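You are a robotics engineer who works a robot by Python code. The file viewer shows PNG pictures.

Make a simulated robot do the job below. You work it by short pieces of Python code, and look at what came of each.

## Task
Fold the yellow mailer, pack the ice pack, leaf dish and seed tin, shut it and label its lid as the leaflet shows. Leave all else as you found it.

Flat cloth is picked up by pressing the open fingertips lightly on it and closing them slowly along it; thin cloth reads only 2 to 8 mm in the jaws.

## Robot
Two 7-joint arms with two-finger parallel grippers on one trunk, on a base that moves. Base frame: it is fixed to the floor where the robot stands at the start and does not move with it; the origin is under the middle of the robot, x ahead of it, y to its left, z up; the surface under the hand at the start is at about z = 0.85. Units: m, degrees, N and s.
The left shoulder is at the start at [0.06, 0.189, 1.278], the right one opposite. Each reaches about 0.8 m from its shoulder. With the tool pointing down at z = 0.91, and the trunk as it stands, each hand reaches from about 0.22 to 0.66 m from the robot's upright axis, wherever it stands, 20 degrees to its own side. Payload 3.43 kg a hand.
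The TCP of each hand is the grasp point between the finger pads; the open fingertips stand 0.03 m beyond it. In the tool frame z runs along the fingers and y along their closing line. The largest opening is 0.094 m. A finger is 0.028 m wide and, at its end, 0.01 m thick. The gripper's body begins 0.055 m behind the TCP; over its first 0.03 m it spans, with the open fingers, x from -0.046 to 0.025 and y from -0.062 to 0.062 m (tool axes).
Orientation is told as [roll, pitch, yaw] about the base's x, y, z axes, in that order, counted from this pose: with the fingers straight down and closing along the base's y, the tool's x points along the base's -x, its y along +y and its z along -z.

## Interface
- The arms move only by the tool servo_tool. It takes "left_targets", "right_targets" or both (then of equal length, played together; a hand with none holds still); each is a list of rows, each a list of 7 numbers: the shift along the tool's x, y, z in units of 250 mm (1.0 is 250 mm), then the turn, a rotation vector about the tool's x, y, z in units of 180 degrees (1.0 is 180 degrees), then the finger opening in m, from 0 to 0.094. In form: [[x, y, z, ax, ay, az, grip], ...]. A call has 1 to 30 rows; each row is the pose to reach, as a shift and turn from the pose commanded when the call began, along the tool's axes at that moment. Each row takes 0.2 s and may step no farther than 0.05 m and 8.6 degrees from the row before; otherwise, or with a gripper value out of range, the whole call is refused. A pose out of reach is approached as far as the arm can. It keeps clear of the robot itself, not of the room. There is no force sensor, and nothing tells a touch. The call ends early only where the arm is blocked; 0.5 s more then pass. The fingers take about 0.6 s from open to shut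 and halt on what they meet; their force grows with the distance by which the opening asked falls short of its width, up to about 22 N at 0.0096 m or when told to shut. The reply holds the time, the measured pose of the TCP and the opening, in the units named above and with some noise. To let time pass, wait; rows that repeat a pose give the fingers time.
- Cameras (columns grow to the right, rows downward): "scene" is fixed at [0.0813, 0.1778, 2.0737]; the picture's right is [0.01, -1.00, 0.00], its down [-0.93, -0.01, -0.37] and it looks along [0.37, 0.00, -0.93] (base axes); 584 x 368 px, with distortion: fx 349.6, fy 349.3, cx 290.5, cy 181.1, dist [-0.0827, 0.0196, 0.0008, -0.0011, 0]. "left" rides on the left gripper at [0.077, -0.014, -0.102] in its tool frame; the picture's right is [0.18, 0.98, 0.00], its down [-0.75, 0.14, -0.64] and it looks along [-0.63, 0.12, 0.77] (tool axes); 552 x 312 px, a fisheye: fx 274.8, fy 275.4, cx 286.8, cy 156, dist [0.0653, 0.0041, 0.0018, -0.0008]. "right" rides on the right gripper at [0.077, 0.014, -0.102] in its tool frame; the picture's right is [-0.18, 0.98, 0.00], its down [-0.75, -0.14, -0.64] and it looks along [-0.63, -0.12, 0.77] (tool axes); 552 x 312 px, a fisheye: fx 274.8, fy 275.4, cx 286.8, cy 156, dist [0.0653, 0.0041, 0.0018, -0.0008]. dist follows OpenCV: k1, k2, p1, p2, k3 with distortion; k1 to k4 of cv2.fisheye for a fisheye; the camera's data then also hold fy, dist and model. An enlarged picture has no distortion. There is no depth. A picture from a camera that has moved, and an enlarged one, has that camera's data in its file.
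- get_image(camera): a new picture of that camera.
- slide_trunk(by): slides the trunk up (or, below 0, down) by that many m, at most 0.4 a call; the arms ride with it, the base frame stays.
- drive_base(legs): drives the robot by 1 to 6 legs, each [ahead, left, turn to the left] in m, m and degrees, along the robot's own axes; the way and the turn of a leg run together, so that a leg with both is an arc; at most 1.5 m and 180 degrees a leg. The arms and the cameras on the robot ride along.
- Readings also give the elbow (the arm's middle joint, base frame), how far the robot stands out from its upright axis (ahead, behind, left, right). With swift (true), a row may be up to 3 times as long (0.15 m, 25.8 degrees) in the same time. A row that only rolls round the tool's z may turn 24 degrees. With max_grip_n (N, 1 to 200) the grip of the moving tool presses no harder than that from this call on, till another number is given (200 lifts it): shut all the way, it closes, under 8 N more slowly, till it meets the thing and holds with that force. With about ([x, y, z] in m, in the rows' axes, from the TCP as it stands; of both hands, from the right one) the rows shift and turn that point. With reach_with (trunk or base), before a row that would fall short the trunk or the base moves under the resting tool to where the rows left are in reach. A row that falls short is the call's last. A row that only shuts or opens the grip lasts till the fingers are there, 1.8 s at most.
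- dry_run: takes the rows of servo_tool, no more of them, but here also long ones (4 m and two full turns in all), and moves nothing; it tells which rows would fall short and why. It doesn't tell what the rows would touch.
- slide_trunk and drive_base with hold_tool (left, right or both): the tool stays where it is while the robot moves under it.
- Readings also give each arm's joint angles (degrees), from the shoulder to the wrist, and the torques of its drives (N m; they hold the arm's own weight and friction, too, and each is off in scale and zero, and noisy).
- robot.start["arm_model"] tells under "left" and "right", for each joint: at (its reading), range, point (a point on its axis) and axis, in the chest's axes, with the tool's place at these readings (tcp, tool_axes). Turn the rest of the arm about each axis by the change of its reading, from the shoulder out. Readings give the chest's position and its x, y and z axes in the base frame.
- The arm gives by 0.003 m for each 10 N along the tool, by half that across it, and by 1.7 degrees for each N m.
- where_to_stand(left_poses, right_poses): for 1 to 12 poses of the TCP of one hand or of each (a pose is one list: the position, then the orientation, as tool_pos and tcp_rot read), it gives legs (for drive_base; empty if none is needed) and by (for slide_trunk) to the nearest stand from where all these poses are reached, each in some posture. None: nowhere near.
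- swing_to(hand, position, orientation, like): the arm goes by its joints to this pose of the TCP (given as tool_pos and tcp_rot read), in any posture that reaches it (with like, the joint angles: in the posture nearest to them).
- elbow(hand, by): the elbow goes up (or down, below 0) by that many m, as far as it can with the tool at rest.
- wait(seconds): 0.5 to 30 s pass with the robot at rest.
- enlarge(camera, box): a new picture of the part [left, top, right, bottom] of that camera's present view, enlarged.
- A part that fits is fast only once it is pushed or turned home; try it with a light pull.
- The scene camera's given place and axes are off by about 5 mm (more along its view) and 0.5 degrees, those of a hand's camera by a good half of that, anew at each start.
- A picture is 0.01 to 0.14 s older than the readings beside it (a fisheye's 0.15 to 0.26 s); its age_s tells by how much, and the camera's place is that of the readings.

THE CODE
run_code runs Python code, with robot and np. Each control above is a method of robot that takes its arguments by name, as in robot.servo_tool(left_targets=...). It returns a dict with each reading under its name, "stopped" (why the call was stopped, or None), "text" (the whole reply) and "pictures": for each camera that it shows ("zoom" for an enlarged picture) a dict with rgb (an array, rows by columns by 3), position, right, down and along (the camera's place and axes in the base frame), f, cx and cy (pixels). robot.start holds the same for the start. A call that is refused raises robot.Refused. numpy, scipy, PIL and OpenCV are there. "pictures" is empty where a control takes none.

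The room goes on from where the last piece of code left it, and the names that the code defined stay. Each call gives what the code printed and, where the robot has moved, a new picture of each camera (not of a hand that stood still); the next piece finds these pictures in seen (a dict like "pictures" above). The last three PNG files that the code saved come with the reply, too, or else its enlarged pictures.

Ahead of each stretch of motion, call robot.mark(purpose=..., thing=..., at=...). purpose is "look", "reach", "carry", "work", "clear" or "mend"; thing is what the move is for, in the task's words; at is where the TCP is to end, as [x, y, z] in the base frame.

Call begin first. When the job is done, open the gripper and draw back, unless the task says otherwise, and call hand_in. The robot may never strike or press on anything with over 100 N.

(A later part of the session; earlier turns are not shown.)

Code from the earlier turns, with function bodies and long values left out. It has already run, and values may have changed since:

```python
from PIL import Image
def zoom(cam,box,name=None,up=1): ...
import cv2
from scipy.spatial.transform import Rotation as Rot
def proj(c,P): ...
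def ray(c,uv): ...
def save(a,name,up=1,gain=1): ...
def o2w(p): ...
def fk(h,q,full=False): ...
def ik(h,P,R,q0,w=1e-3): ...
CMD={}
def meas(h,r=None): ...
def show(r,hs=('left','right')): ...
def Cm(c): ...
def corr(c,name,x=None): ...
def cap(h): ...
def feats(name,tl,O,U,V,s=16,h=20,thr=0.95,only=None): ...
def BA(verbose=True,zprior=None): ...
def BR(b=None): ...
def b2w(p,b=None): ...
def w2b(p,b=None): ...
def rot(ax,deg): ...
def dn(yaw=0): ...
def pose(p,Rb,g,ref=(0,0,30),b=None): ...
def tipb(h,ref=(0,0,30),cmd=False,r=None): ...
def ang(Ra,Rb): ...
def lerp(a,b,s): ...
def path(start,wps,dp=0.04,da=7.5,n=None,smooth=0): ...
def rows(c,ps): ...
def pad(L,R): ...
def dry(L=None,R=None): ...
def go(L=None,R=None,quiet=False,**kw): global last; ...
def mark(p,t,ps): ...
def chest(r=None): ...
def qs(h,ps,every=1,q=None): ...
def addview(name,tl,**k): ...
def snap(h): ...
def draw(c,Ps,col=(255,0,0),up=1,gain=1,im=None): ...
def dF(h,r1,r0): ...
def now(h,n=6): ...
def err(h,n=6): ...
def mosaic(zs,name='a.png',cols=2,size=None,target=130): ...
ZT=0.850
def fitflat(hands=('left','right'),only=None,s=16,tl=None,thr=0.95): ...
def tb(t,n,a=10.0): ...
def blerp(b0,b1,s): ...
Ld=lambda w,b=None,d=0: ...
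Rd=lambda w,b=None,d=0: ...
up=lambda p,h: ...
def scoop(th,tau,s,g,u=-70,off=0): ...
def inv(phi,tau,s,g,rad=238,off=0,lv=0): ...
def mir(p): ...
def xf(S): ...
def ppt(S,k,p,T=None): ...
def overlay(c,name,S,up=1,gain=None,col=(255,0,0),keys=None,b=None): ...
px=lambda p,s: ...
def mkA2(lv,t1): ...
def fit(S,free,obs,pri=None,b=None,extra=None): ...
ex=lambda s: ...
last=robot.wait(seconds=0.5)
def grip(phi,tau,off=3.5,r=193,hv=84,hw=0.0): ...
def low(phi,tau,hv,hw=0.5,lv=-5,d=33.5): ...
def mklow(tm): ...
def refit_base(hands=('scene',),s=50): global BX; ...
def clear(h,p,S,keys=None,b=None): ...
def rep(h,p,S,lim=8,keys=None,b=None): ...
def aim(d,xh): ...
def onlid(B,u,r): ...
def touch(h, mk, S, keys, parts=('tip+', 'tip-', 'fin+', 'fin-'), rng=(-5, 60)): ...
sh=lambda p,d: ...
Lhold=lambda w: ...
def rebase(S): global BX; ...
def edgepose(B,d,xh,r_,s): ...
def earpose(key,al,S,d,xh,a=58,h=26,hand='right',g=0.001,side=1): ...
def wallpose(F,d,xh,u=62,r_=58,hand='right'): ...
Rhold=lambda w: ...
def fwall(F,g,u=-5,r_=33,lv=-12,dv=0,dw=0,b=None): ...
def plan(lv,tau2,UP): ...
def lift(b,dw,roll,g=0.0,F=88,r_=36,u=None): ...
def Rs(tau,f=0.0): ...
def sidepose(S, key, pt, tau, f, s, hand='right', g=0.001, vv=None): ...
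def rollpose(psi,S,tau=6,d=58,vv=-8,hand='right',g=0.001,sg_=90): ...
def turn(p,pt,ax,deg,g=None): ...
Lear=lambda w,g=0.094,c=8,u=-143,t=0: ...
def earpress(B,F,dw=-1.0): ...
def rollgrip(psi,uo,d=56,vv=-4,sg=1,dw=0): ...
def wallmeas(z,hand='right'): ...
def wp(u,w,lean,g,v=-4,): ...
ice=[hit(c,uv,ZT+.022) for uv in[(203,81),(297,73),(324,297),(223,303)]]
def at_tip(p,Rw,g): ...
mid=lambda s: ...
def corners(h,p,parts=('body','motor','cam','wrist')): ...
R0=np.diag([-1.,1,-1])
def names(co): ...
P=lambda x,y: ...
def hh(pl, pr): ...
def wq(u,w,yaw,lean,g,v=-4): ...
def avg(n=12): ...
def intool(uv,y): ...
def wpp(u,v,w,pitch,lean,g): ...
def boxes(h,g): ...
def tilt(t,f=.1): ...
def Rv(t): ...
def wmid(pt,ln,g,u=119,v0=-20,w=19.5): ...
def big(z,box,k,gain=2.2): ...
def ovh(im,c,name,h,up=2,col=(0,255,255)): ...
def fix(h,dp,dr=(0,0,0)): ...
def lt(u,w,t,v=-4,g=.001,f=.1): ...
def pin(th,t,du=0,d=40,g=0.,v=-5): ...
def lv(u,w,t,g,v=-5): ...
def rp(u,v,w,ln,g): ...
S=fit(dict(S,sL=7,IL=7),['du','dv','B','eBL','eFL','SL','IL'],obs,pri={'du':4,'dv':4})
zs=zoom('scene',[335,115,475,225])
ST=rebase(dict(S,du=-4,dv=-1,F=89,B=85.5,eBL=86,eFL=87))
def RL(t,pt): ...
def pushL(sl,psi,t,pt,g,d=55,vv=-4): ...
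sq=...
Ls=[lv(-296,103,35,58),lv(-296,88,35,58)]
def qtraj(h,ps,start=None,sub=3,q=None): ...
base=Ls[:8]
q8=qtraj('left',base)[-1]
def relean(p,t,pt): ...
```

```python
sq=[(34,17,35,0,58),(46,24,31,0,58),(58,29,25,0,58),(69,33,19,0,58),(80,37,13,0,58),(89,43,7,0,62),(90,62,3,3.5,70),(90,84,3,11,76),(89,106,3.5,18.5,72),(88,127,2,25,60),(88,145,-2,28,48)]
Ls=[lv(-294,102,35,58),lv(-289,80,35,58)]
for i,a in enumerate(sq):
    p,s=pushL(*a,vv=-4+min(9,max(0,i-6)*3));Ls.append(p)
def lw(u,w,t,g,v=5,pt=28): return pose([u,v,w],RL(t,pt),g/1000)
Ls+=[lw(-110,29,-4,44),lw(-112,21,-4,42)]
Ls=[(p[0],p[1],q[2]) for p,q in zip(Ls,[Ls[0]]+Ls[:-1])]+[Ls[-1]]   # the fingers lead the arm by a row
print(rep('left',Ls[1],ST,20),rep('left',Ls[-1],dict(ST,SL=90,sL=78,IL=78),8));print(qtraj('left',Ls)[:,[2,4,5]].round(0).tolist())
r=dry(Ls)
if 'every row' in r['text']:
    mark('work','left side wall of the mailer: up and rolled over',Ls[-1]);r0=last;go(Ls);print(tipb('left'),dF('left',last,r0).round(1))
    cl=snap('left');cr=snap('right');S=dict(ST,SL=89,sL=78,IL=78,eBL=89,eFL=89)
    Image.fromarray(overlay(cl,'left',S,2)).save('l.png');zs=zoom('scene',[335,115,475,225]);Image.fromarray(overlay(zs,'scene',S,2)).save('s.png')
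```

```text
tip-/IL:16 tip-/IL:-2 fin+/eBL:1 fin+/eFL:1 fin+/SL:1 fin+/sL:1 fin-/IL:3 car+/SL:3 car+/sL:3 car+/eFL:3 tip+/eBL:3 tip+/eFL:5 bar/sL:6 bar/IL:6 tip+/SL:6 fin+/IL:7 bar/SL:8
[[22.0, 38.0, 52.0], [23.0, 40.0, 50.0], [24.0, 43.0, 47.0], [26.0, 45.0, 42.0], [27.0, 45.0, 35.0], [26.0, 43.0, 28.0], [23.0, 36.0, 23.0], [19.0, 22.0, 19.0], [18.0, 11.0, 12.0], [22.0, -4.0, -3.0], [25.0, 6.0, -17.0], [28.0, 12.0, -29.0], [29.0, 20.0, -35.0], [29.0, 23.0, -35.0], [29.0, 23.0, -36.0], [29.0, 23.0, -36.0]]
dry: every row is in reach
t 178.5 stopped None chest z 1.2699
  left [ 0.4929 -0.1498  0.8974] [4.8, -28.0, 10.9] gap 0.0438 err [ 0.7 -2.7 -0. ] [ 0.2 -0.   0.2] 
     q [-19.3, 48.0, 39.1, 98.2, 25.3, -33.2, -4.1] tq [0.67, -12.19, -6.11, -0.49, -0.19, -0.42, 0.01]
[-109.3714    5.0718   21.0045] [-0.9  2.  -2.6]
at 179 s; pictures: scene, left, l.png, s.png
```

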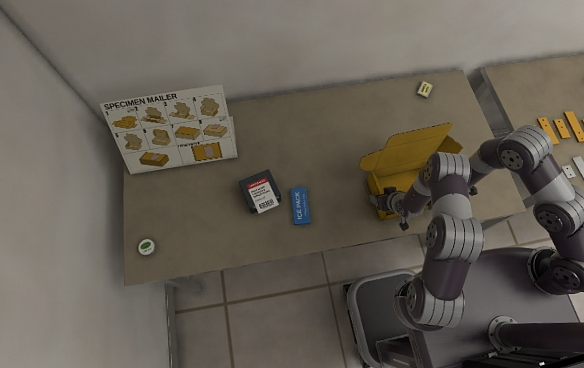

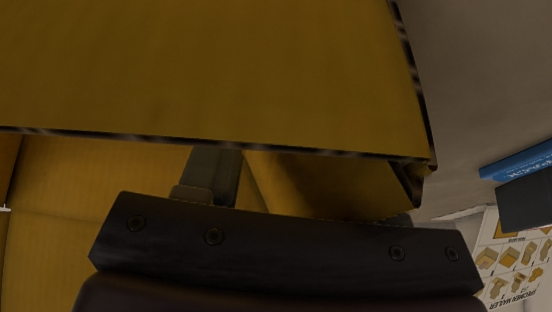

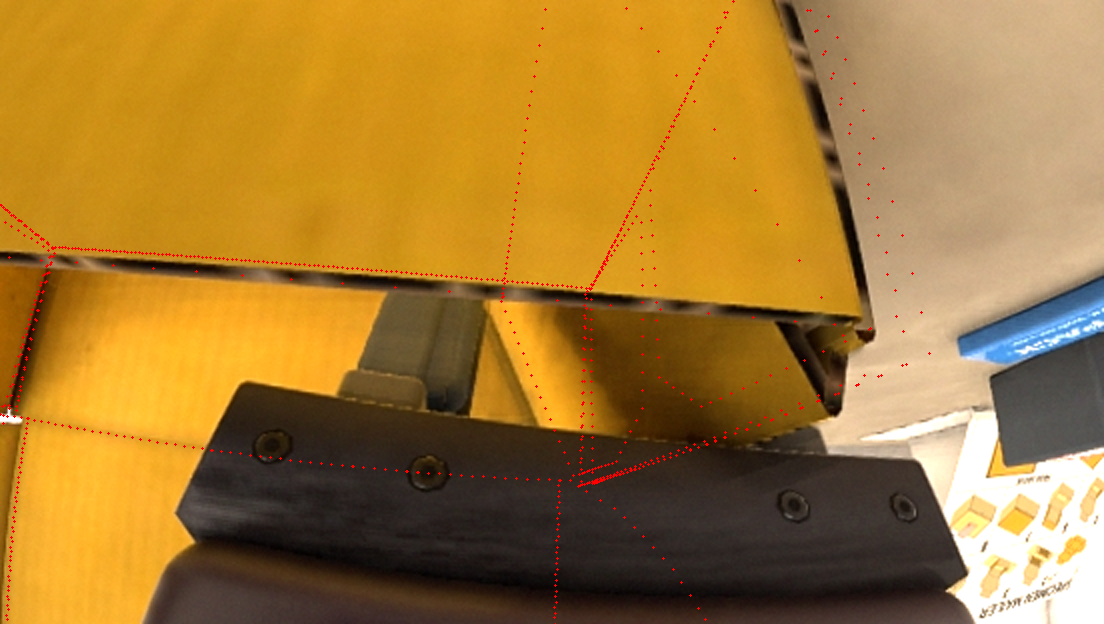

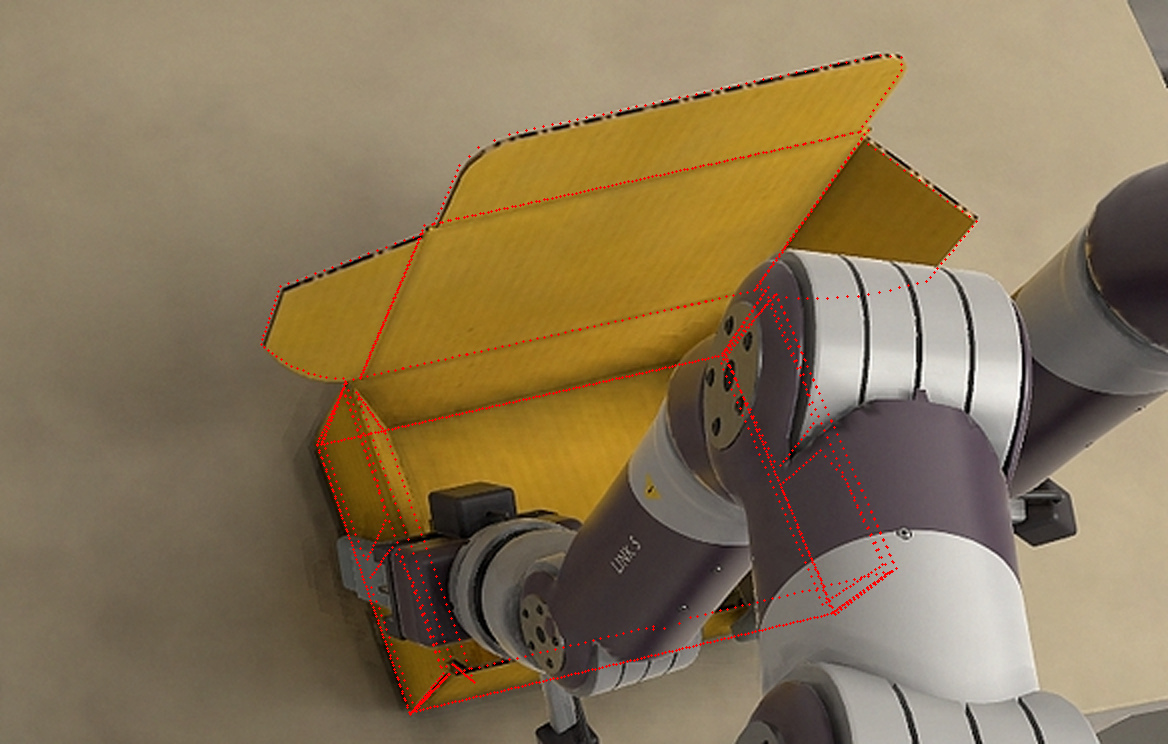

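```python
z2=zoom('left',[370,140,460,230]);save(z2['rgb'],'a.png',2,3.0)
c=corr(z2,'left');print(w2b(c['position']))
def onv(c,uv,v):
    o,d=ray(c,uv);o=w2b(o);d=d@BR();return (o+d*(v-o[1])/d[1]).round(1)
c=corr(cl,'left');print([onv(c,P(*uv),v) for uv,v in[((866,335),-82),((833,415),-78.5),((790,10),-82),((853,322),-82),((785,325),-78)]])
```

```text
[ -83.7386 -121.0135   93.3849]
[array([-117.5,  -82. ,   77.6]), array([-115.1,  -78.5,   84.4]), array([-118.2,  -82. ,   32.6]), array([-116.2,  -82. ,   76.4]), array([-111.2,  -78. ,   75.7])]
at 179 s; pictures: a.png
```

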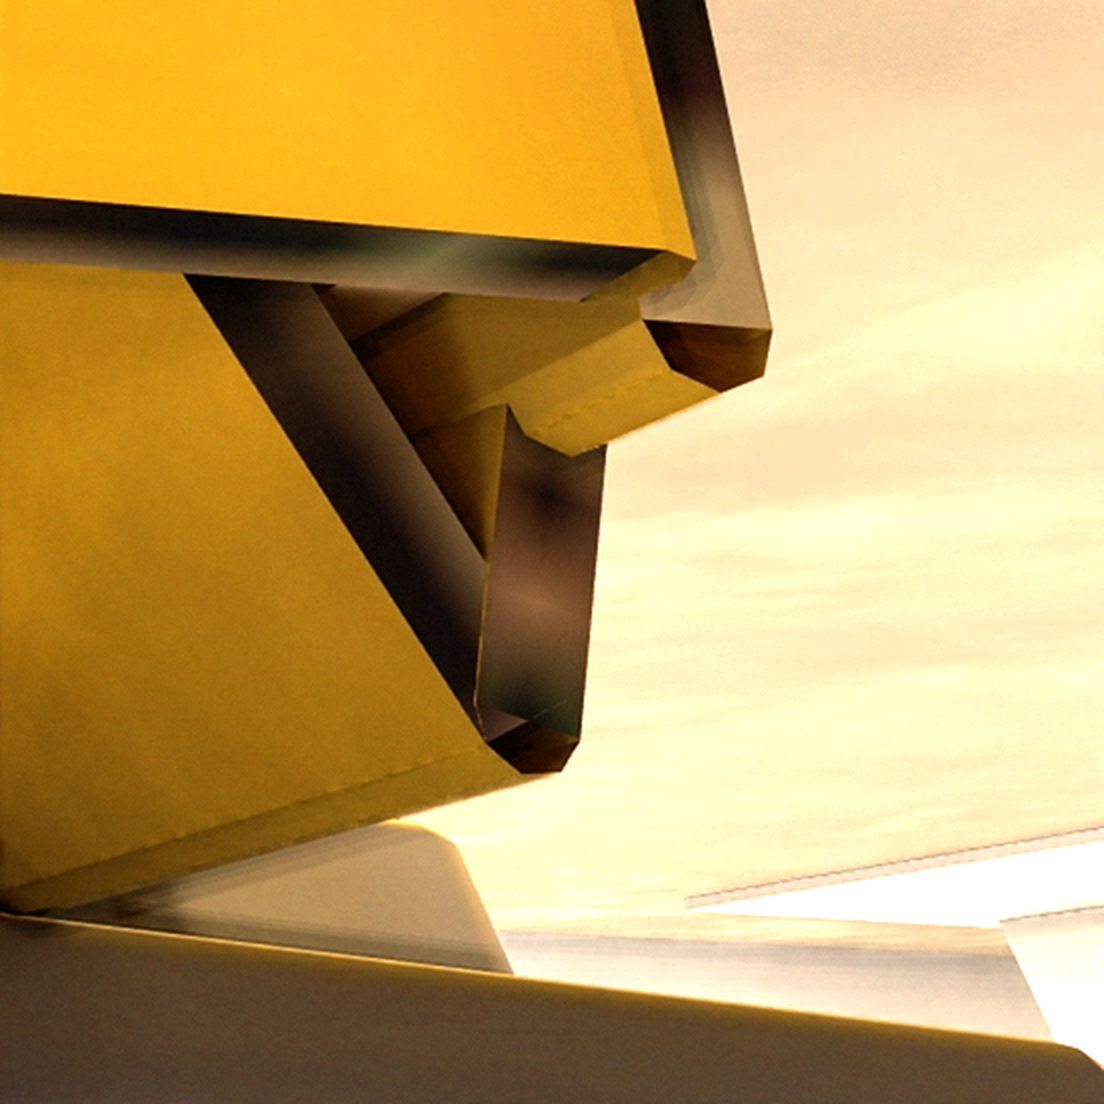

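```python
fix('left',(-.3,-2.3,.2));t0=tipb('right',cmd=True);print(tipb('left',cmd=True),t0)
Ra=tuple(CMD['right'])
Rr=[(Ra[0],Ra[1],.034),rp(t0[0],t0[1]-1,66,0,36),rp(t0[0]+3,t0[1]-2,100,0,40),rp(t0[0]+12,t0[1]-2,125,0,44),rp(t0[0]+18,t0[1]-2,135,0,44)]
La=tuple(CMD['left'])
Ls=[La,lw(-114,22,-4,42),lw(-119,22,-3,33),lw(-122,22,-2,20),lw(-121.5,22,-1,0)]
print([hh(a,b) for a,b in zip(Ls,Rr)]);r=dry(Ls,Rr)
if 'every row' in r['text']:
    mark('work','left inner wall of the mailer: tabs into the slots',Ls[-1]);r0=last;go(Ls,Rr,max_grip_n=200);print(tipb('left'),dF('left',last,r0).round(1))
    cl=snap('left');cr=snap('right');z2=zoom('left',[300,100,420,220]);S=dict(ST,SL=90,sL=90,IL=90,eBL=90,eFL=90)
    save(z2['rgb'],'a.png',2,3.0);Image.fromarray(overlay(cr,'right',S,2)).save('r.png')
```

```text
[-109.8256    4.1926   21.2   ] [ 54.  -80.5  50. ]
[55, 59, 78, 97, 106]
dry: every row is in reach
t 181.5 stopped None chest z 1.277
  left [ 0.4888 -0.1365  0.8974] [0.8, -28.3, 13.0] gap 0.0132 err [-1.  -0.  -1.1] [-0.2 -0.4  0.4] 
     q [-14.5, 45.0, 45.8, 94.9, 15.5, -33.8, 1.8] tq [0.72, -10.72, -6.18, -0.7, 0.0, -0.46, -0.27]
  right [ 0.4637 -0.3423  1.0166] [-0.2, 0.0, 103.1] gap 0.0438 err [ 2.2 -1.2  1.6] [ 0.  -0.2  0.2] 
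     q [-21.1, 43.6, -0.2, 127.1, -0.7, 9.3, -70.6] tq [0.2, -13.58, -5.85, 0.63, -0.11, -0.09, 0.03]
[-121.6764    4.1597   20.9883] [-1.   2.8 -5.3]
at 182 s; pictures: scene, right, left, a.png, r.png
```

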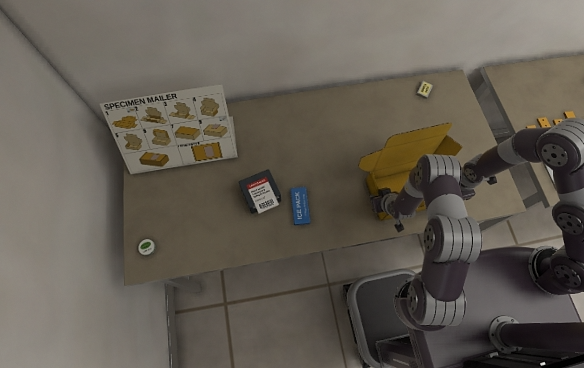

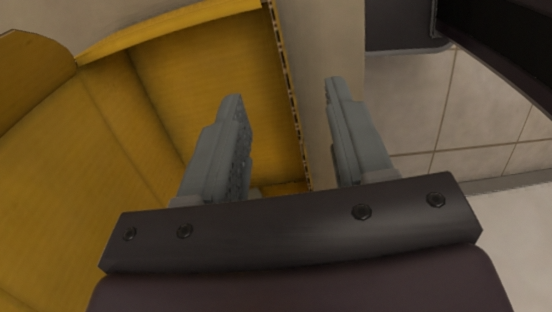

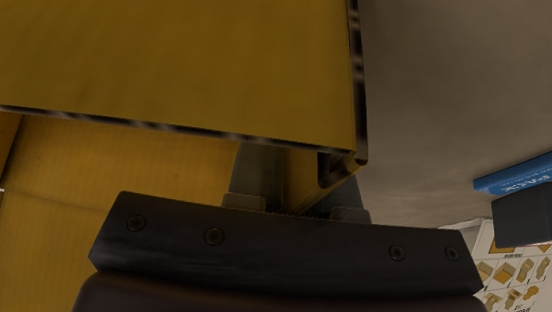

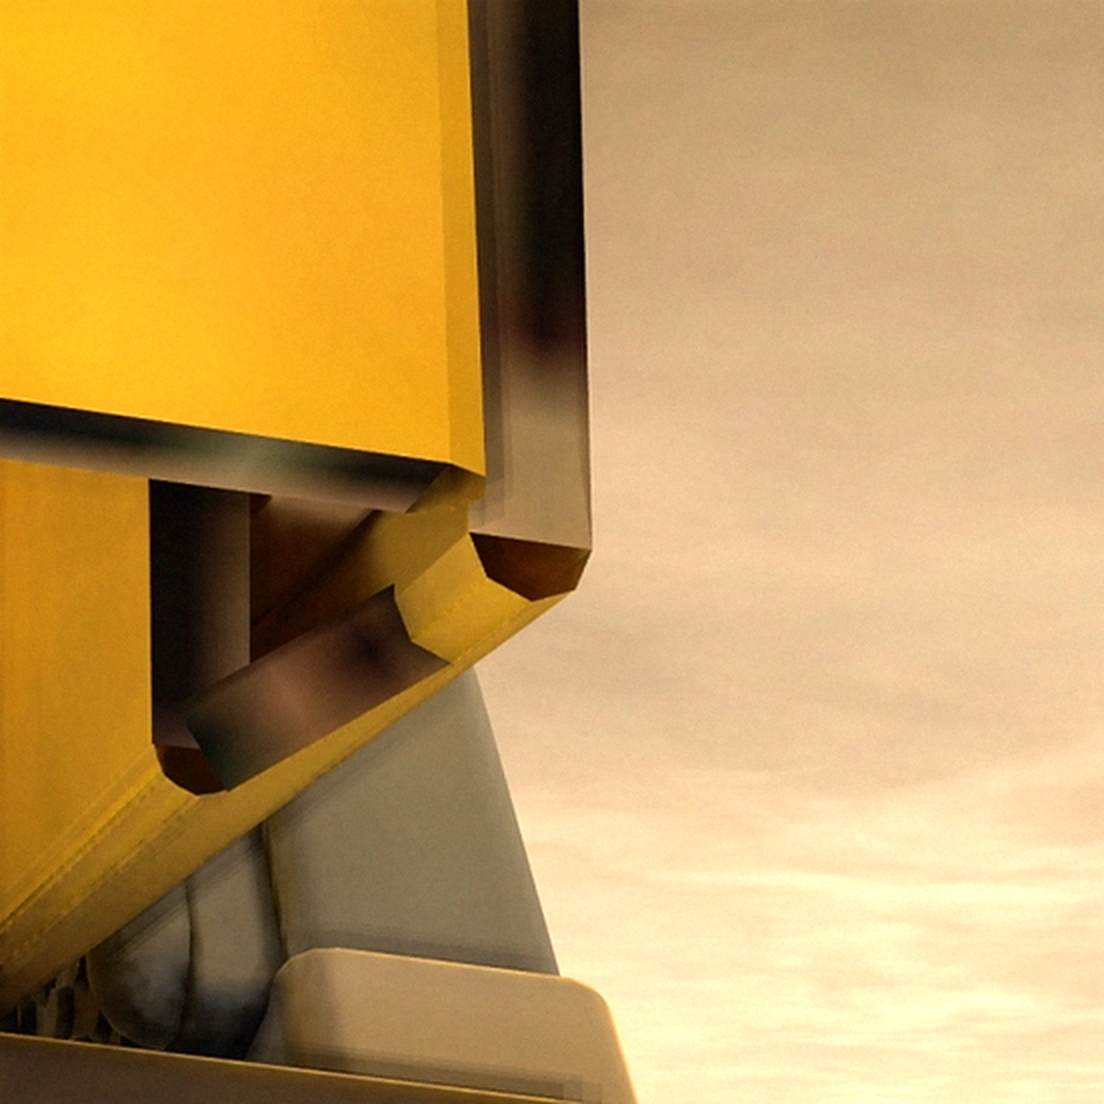

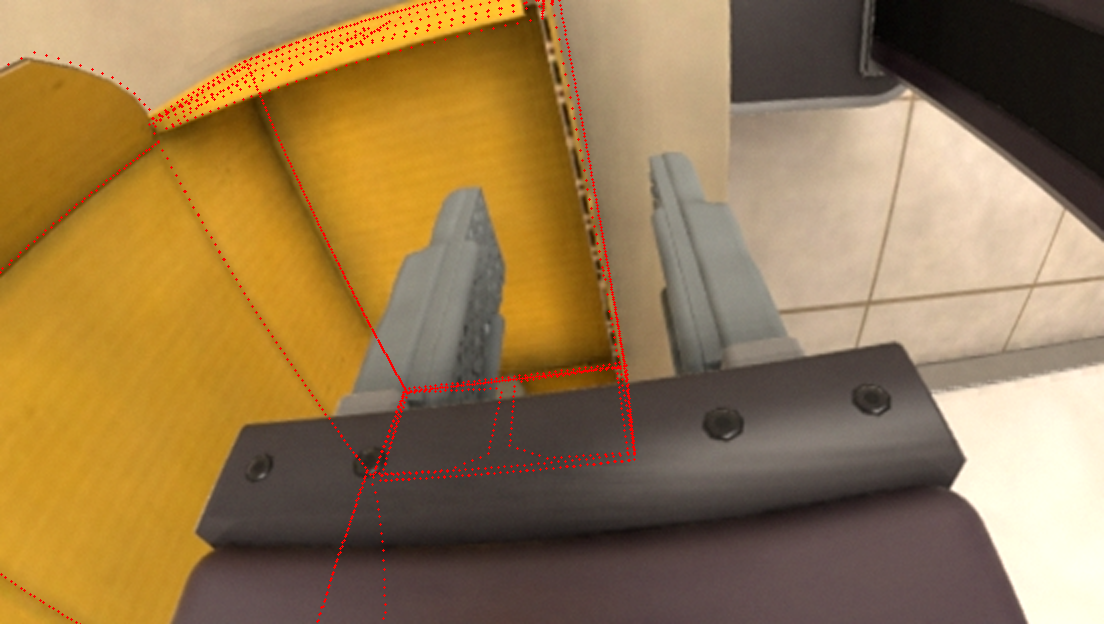

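```python
Ls=[lw(-121.5,17,-1,0),lw(-121.5,10,-1,0),lw(-121.5,4,-1,0),lw(-121.5,0,-1,0)]
mark('work','left inner wall of the mailer: press its top down',Ls[-1]);r0=last;go(Ls,max_grip_n=9);print(tipb('left'),dF('left',last,r0).round(1))
z2=zoom('left',[300,100,420,220]);z3=zoom('right',[245,160,325,215]);mosaic([z2,z3],'a.png',target=140)
```

```text
t 182.7 stopped None chest z 1.2767
  left [ 0.4886 -0.1354  0.8895] [0.8, -26.4, 13.2] gap 0.014 err [-1.2  1.1 13. ] [-0.6  1.5  0.6] 
     q [-14.2, 47.0, 44.7, 92.9, 15.9, -30.7, 1.2] tq [-1.26, 0.74, 0.61, 0.66, -0.61, 1.36, -0.34]
[-122.8388    3.326    12.6313] [  4.2   7.2 -36.3]
at 183 s; pictures: scene, left, a.png
```

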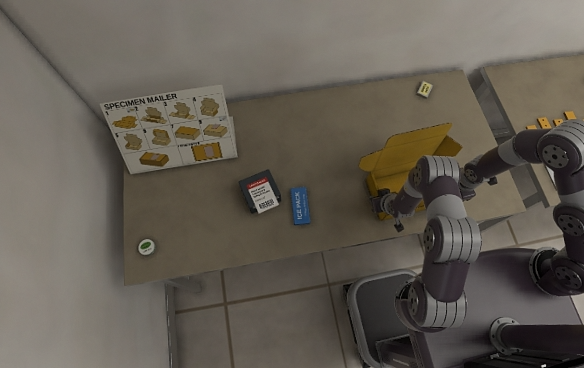

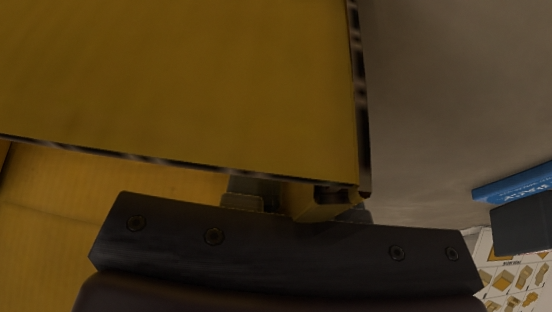

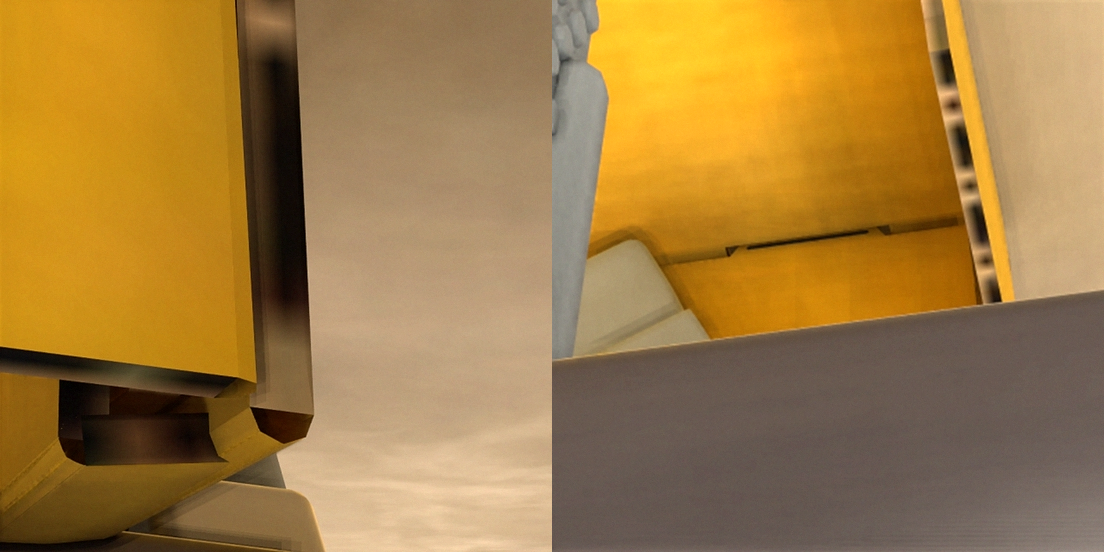

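```python
Ls=[lw(-121.5,5,-1,30),lw(-121.5,15,-.5,34),lw(-121.5,27,0,36,pt=27)]
mark('clear','left wall of the mailer',Ls[-1]);go(Ls,max_grip_n=200)
z2=zoom('left',[280,80,400,200]);z3=zoom('right',[245,160,325,215]);mosaic([z2,z3],'a.png',target=140)
zs=zoom('scene',[335,115,475,225]);Image.fromarray(overlay(zs,'scene',S,2)).save('s.png')
```

```text
t 184.3 stopped None chest z 1.2753
  left [ 0.4888 -0.1356  0.903 ] [0.4, -27.3, 12.8] gap 0.0361 err [-1.3  0.3 -0.7] [ 0.4 -0.2  0. ] 
     q [-13.9, 43.5, 45.5, 95.8, 14.6, -32.0, 1.8] tq [1.17, -12.67, -6.41, -0.2, -0.12, -0.72, 0.06]
at 184 s; pictures: scene, left, a.png, s.png
```

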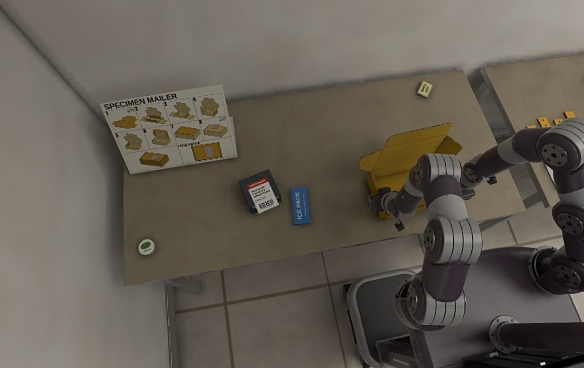

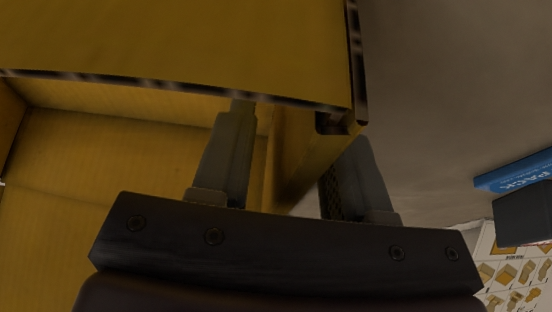

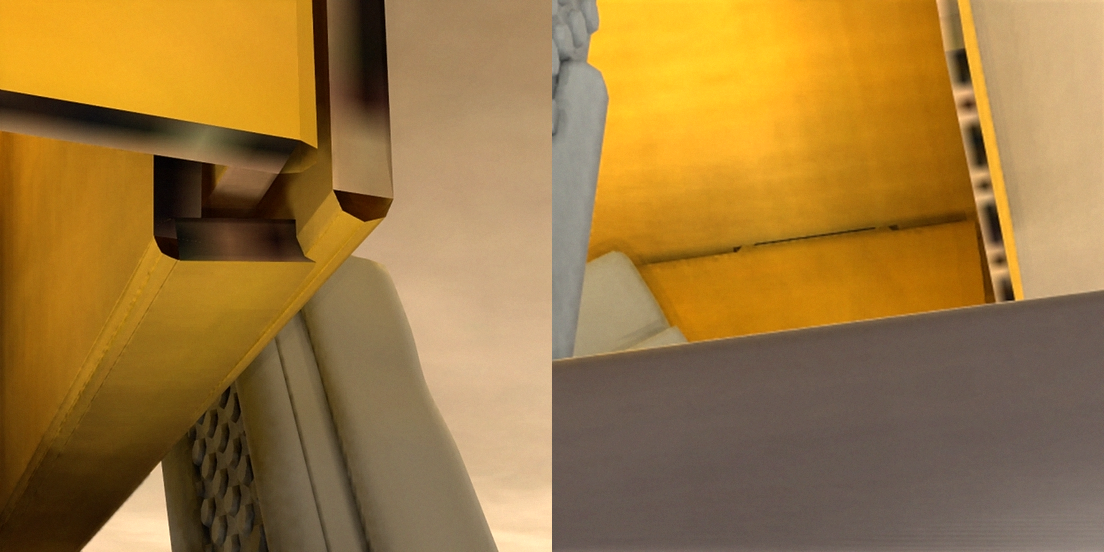

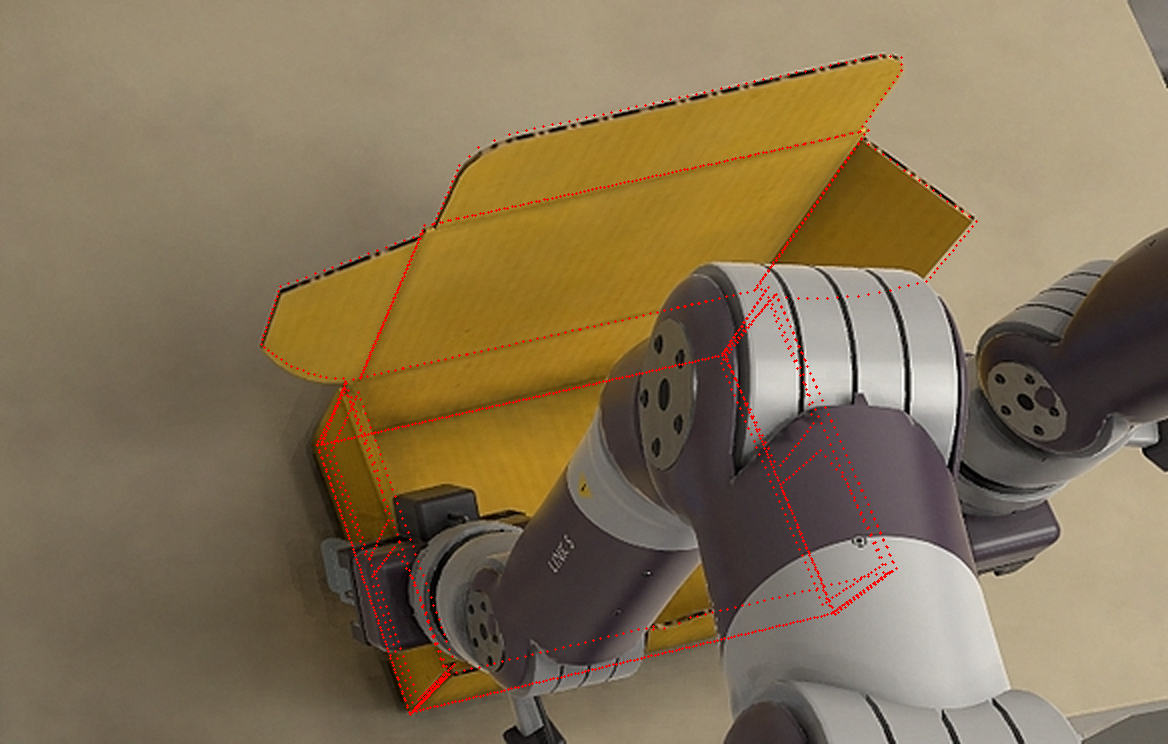

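```python
ST.update(SL=90,sL=90,IL=90,eBL=90,eFL=90,F=85.5,B=84.5)
def wpose(p,yaw,g,Rpre=np.eye(3)):   # tip position and yaw in the base frame, fingers down
    R=Rot.from_euler('z',yaw,degrees=True).as_matrix()@Rpre@R0;return (np.asarray(p,float)-R@[0,0,.03],R,g)
ICE=np.array([.4745,.1407]);icb=w2b(np.r_[ICE,ZT]);print(icb)
def toice(ln):
    ps=[lw(-121.5,55,ln*.4,36,v=0,pt=21),lw(-122,88,ln*.8,38,v=-4,pt=14),lw(-135,112,ln,44,v=-6,pt=7)]
    end=wpose(np.r_[ICE,ZT+.062],4.8,.078)
    mid_=pose([-215,0,122],RL(ln*.4,0)@rot('w',0),.056)
    return ps+path(ps[-1],[mid_,up(lerp(mid_,end,.75),.022),end],dp=.042,smooth=1)
for ln in(-4,0,3,6,9,12): print(ln,qtraj('left',toice(ln))[:,[2,4,5]].round(0).tolist())
```

```text
[-394.6056   38.0738    0.    ]
-4 [[40.0, 21.0, -20.0], [21.0, 44.0, -10.0], [-10.0, 128.0, -7.0], [-12.0, 161.0, -10.0], [-12.0, 163.0, -13.0], [-12.0, 163.0, -15.0], [-12.0, 158.0, -15.0], [-12.0, 152.0, -14.0], [-12.0, 146.0, -12.0], [-12.0, 141.0, -11.0]]
0 [[41.0, 16.0, -20.0], [30.0, 26.0, -8.0], [-11.0, 154.0, -3.0], [-12.0, 163.0, -7.0], [-12.0, 163.0, -12.0], [-12.0, 163.0, -14.0], [-12.0, 158.0, -14.0], [-12.0, 152.0, -13.0], [-12.0, 146.0, -12.0], [-12.0, 141.0, -11.0]]
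3 [[42.0, 12.0, -20.0], [38.0, 6.0, -6.0], [-11.0, -133.0, -3.0], [-12.0, -163.0, -9.0], [-12.0, -163.0, -13.0], [-12.0, -163.0, -15.0], [-12.0, -163.0, -17.0], [-12.0, -163.0, -18.0], [-12.0, -163.0, -20.0], [-12.0, -163.0, -21.0]]
6 [[42.0, 7.0, -20.0], [33.0, -14.0, -8.0], [-10.0, -102.0, -5.0], [-12.0, -155.0, -10.0], [-12.0, -163.0, -14.0], [-12.0, -163.0, -16.0], [-12.0, -163.0, -17.0], [-12.0, -163.0, -19.0], [-12.0, -163.0, -20.0], [-12.0, -163.0, -21.0]]
9 [[43.0, 3.0, -21.0], [29.0, -26.0, -11.0], [-7.0, -95.0, -8.0], [-11.0, -144.0, -11.0], [-12.0, -163.0, -15.0], [-12.0, -163.0, -17.0], [-12.0, -163.0, -18.0], [-12.0, -163.0, -19.0], [-12.0, -163.0, -20.0], [-12.0, -163.0, -21.0]]
12 [[43.0, -1.0, -21.0], [26.0, -35.0, -13.0], [-3.0, -92.0, -12.0], [-10.0, -136.0, -12.0], [-11.0, -160.0, -16.0], [-12.0, -163.0, -18.0], [-12.0, -163.0, -19.0], [-12.0, -163.0, -20.0], [-12.0, -163.0, -20.0], [-12.0, -163.0, -21.0]]
at 184 s; pictures: none, as the robot has not moved
```

```python
def qfix(h,ps,q=None):
    # joint angles with the elbow's swivel (q3) held
    from scipy.optimize import least_squares
    c,A=chest();q=np.array(last[h+'_joint angles']) if q is None else np.array(q,float);out=[];q3=q[2]
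    for p in ps:
        def f(x):
            P_,R_=fk(h,x)[:2];return np.r_[(P_-A.T@(p[0]-c))*1000,Rot.from_matrix(R_@(A.T@p[1]).T).as_rotvec()*57.3*3,(x[2]-q3)*.5,(x[4]-q[4])*.02]
        q=least_squares(f,q).x;out.append(q.copy())
    return np.array(out)
def toice(ln):
    ps=[lw(-121.5,55,ln*.4,36,v=0,pt=20.5),lw(-121.5,86,ln*.8,38,v=-4,pt=13.5),lw(-124,108,ln,42,v=-5,pt=6),lw(-140,120,ln,48,v=-4,pt=-1)]
    end=wpose(np.r_[ICE,ZT+.062],4.8,.078)
    mid_=pose([-215,6,124],RL(ln*.4,-1),.058)
    return ps+path(ps[-1],[mid_,up(lerp(mid_,end,.75),.022),end],dp=.042,smooth=1)
for ln in(0,2,4,6):
    ps=toice(ln);print(ln,qfix('left',ps)[:,[2,4,5]].round(0).tolist());dry(ps+[turn(ps[-1],ps[-1][0],BR()[:,1],-k) for k in(7,14,21)])
```

```text
0 [[45.0, 17.0, -18.0], [45.0, 54.0, -4.0], [46.0, -5.0, 13.0], [46.0, 0.0, 26.0], [45.0, 0.0, 27.0], [46.0, -0.0, 27.0], [46.0, -0.0, 28.0], [46.0, -0.0, 30.0], [45.0, -0.0, 32.0], [45.0, -0.0, 33.0], [46.0, 0.0, 35.0]]
dry: left hand would fall short: row 4, 5, 6, 7, 8, 9, 10, 11, 12, 13, 14 (row 4: joint 5 at its end (1 is at the shoulder); short by 0.019 m and 7.0 degrees; another posture of the arm reaches the last pose; with reach_with the robot looks for a place from which the rows are in reach)
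2 [[46.0, 14.0, -18.0], [45.0, 26.0, -3.0], [45.0, 4.0, 13.0], [46.0, 5.0, 26.0], [45.0, 3.0, 27.0], [45.0, 2.0, 28.0], [45.0, 1.0, 29.0], [45.0, 1.0, 30.0], [45.0, 0.0, 32.0], [45.0, 0.0, 33.0], [45.0, 0.0, 35.0]]
dry: every row is in reach
4 [[46.0, 11.0, -18.0], [45.0, -5.0, -4.0], [46.0, 14.0, 12.0], [45.0, 9.0, 26.0], [45.0, 6.0, 27.0], [45.0, 4.0, 28.0], [45.0, 2.0, 29.0], [45.0, 1.0, 30.0], [45.0, 1.0, 32.0], [45.0, 0.0, 34.0], [45.0, 0.0, 35.0]]
dry: every row is in reach
6 [[46.0, 8.0, -19.0], [45.0, -27.0, -5.0], [45.0, -156.0, -12.0], [45.0, -166.0, -26.0], [45.0, -171.0, -27.0], [45.0, -174.0, -28.0], [45.0, -177.0, -29.0], [45.0, -178.0, -30.0], [45.0, -179.0, -32.0], [45.0, -179.0, -34.0], [45.0, -180.0, -35.0]]
dry: left hand would fall short: row 5, 6, 7, 8, 9, 10, 11, 12 (row 5: joint 5 at its end (1 is at the shoulder); short by 0.016 m and 1.0 degrees; another posture of the arm reaches the last pose; with reach_with the robot looks for a place from which the rows are in reach)
at 184 s; pictures: scene
```

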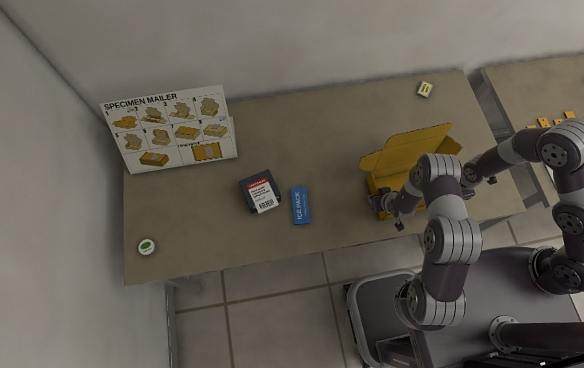

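```python
Ls=toice(3);print([rep('left',p,ST,8) for p in Ls[:5]]);r=dry(Ls)
if 'every row' in r['text']:
    mark('reach','ice pack',wpose(np.r_[ICE,ZT+.003],4.8,.078));go(Ls)
    cl=snap('left');cr=snap('right');im=np.clip(cl['rgb']*1.6,0,255).astype(np.uint8);im=cv2.resize(im,None,fx=2,fy=2,interpolation=cv2.INTER_CUBIC)
    def dots(im,c,name,W,up=2,col=(255,0,0),close=True):
        W=np.array(W);W=np.vstack([np.linspace(a,b,25) for a,b in zip(W,np.roll(W,-1,0))]) if close else W
        for uv in proj(corr(c,name),W): cv2.circle(im,tuple(int(round(x)) for x in (uv+.5)*up-.5),1,col,-1)
        return im
    Image.fromarray(dots(im,cl,'left',ice)).save('l.png')
    z3=zoom('right',[190,160,325,215]);z4=zoom('right',[110,0,270,90]);mosaic([z3,z4],'a.png',target=140)
```

```text
['', '', '', '', '']
dry: every row is in reach
t 187.0 stopped None chest z 1.2751
  left [0.474  0.1442 0.9448] [0.3, -0.1, 5.1] gap 0.0777 err [-0.5  3.5  2.8] [ 0.3 -0.1  0.3] 
     q [27.7, 53.7, 24.4, 72.0, -0.7, 29.7, -32.8] tq [0.57, -15.62, -8.83, -3.34, -0.1, -0.15, 0.03]
at 187 s; pictures: scene, left, l.png, a.png
```

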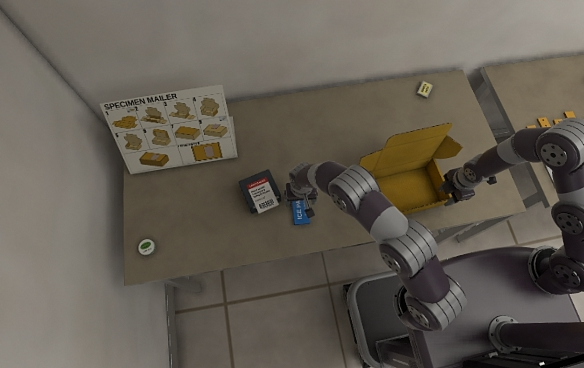

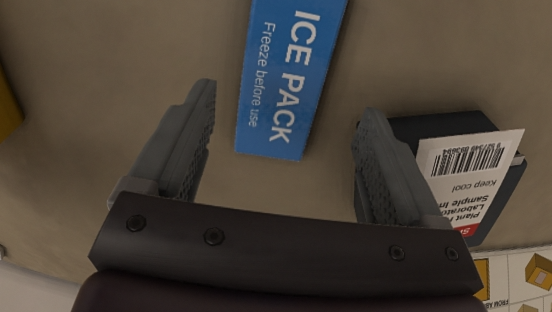

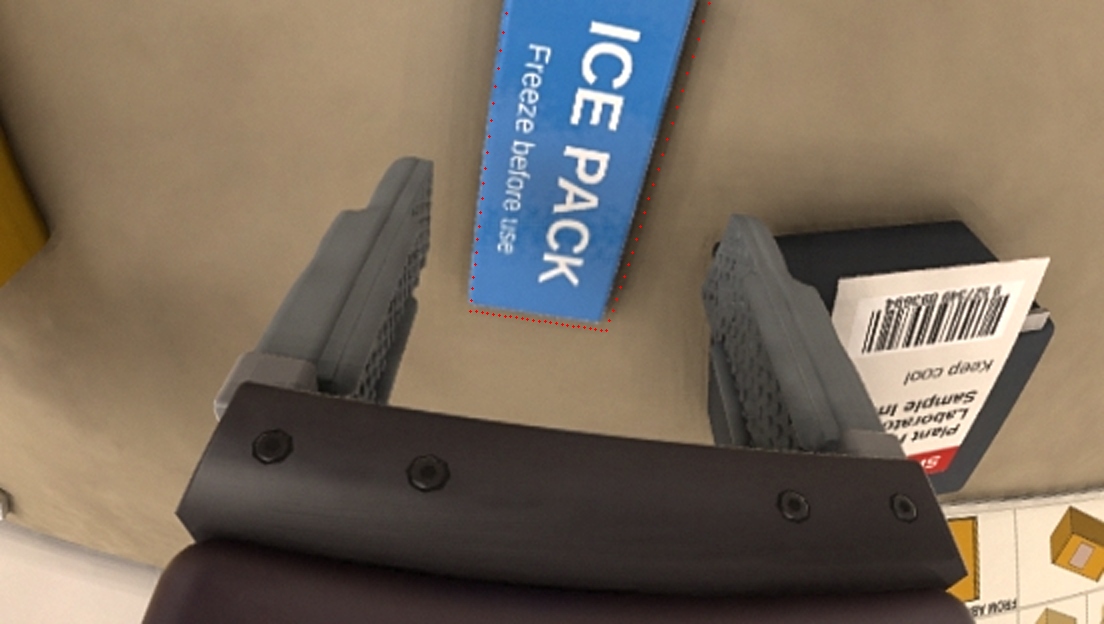

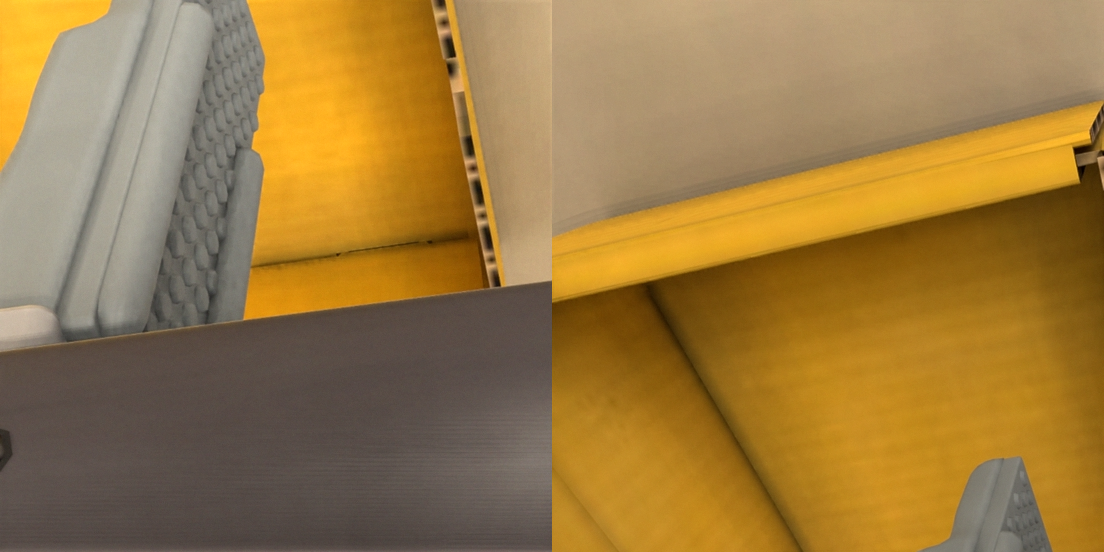

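```python
ZLab1=zoom('left',[400,100,552,250]);CL1=cl
za=zoom('scene',[118,122,178,160]);zb=zoom('scene',[172,112,232,150]);zc_=zoom('scene',[176,134,236,170]);zd=zoom('scene',[124,140,184,178])
mosaic([za,zb,zd,zc_],'a.png',target=170);save(ZLab1['rgb'],'b.png',2,1.6)
```

```text
at 187 s; pictures: a.png, b.png
```

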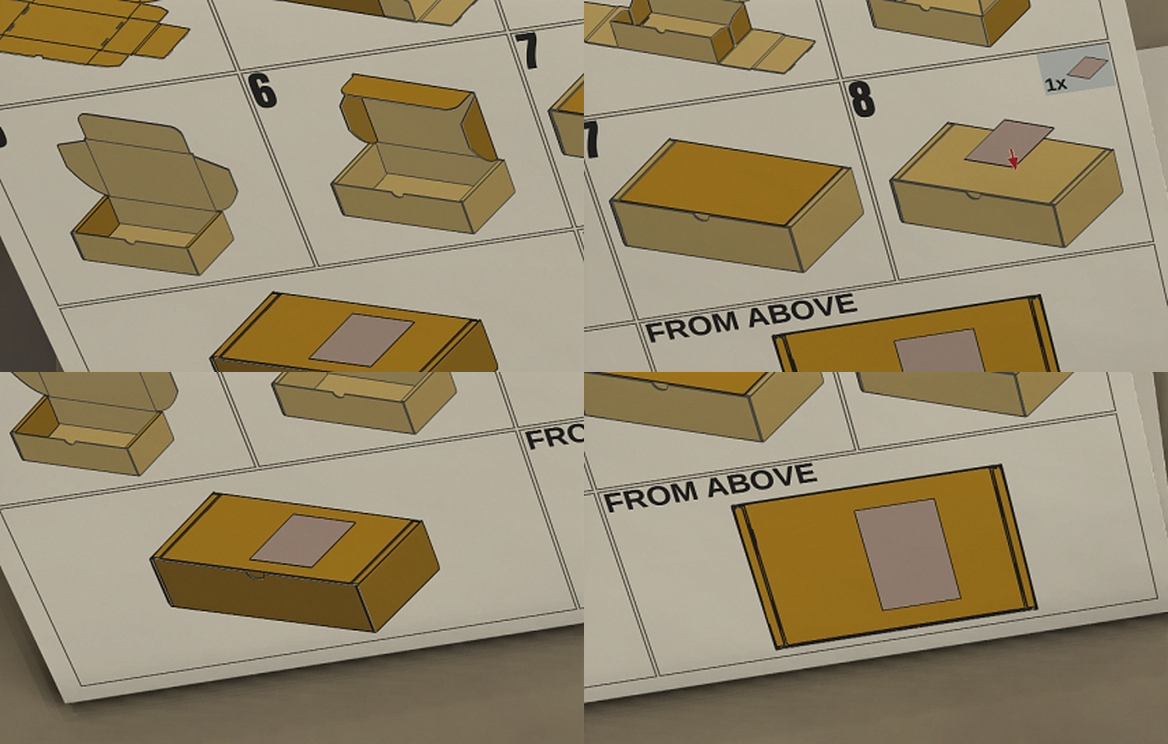

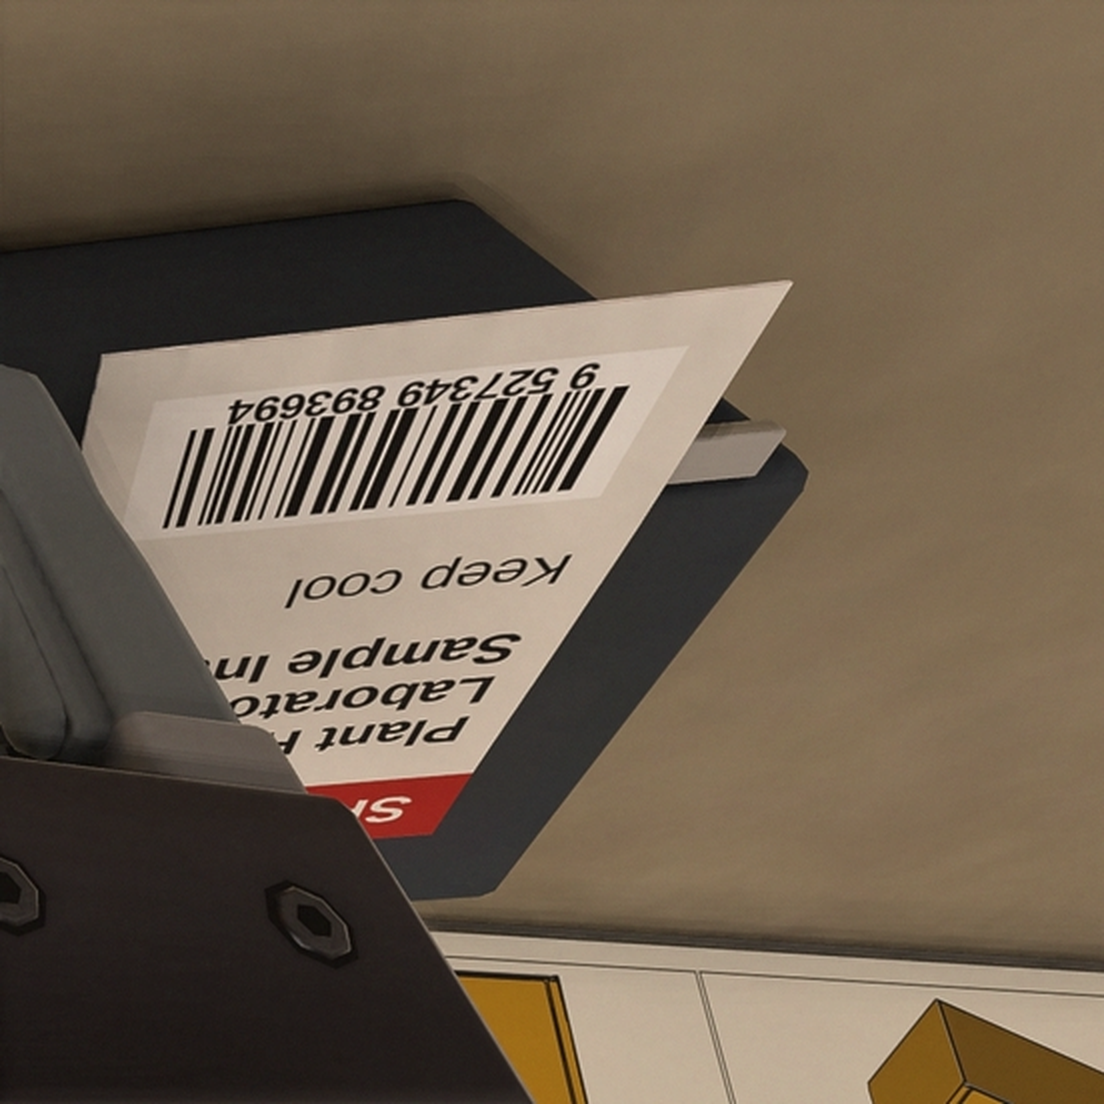

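```python
fix('left',(0,2,1.5))
ic=np.r_[ICE+[-.0015,-.0005],ZT]
Ls=[wpose(ic+[0,0,.035],4.8,.076),wpose(ic+[0,0,.012],4.8,.074),wpose(ic+[0,0,.004],4.8,.074),wpose(ic+[0,0,.004],4.8,0)]
print(corners('left',Ls[2],('bar',)));r=dry(Ls)
mark('reach','ice pack',Ls[-1]);go(Ls);print(last['left_finger_gap'])
if .05<last['left_finger_gap']<.062:
    g0=Ls[-1];hov=pose([-60,2,92],dn(0),0)
    Ls=path(g0,[up(g0,.045),pose([-340,18,108],dn(-5),0),pose([-215,2,122],dn(-1),0),pose([-90,2,118],dn(0),0),hov],dp=.042,smooth=2)
    print([w2b(p[0]).round(0).tolist() for p in Ls],hh(hov,tuple(CMD['right'])));r=dry(Ls)
    if 'every row' in r['text']:
        mark('carry','ice pack',pose([-60,2,6],dn(0),0));go(Ls)
        cl=snap('left');cr=snap('right');Image.fromarray(overlay(cl,'left',ST,2)).save('l.png');Image.fromarray(overlay(cr,'right',ST,2)).save('r.png')
```

```text
{'bar': array([-332.,   48.,   89.])}
dry: every row is in reach
t 189.4 stopped None chest z 1.275
  left [0.4752 0.14   0.8848] [0.3, -0.3, 5.1] gap 0.0574 err [ 2.2 -0.2  0.8] [ 0.3 -0.3  0.3] 
     q [27.4, 63.1, 25.0, 65.9, -0.2, 25.5, -32.9] tq [0.81, -16.11, -9.32, -3.57, 0.03, 0.06, -0.01]
0.0574
[[-385.0, 33.0, 72.0], [-366.0, 27.0, 104.0], [-336.0, 20.0, 128.0], [-299.0, 13.0, 141.0], [-259.0, 8.0, 147.0], [-218.0, 4.0, 150.0], [-176.0, 2.0, 150.0], [-135.0, 2.0, 148.0], [-96.0, 2.0, 139.0], [-60.0, 2.0, 122.0]] 47
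dry: every row is in reach
t 192.4 stopped None chest z 1.2761
  left [ 0.5133 -0.1941  0.9681] [0.6, -0.2, 12.9] gap 0.0574 err [-1.  -0.6 -3.9] [ 0.6 -0.1 -0. ] 
     q [-18.6, 40.5, 31.8, 85.6, -1.4, 22.0, 21.9] tq [1.42, -13.79, -8.56, -3.1, -0.1, -0.08, -0.02]
at 192 s; pictures: scene, left, l.png, r.png
```

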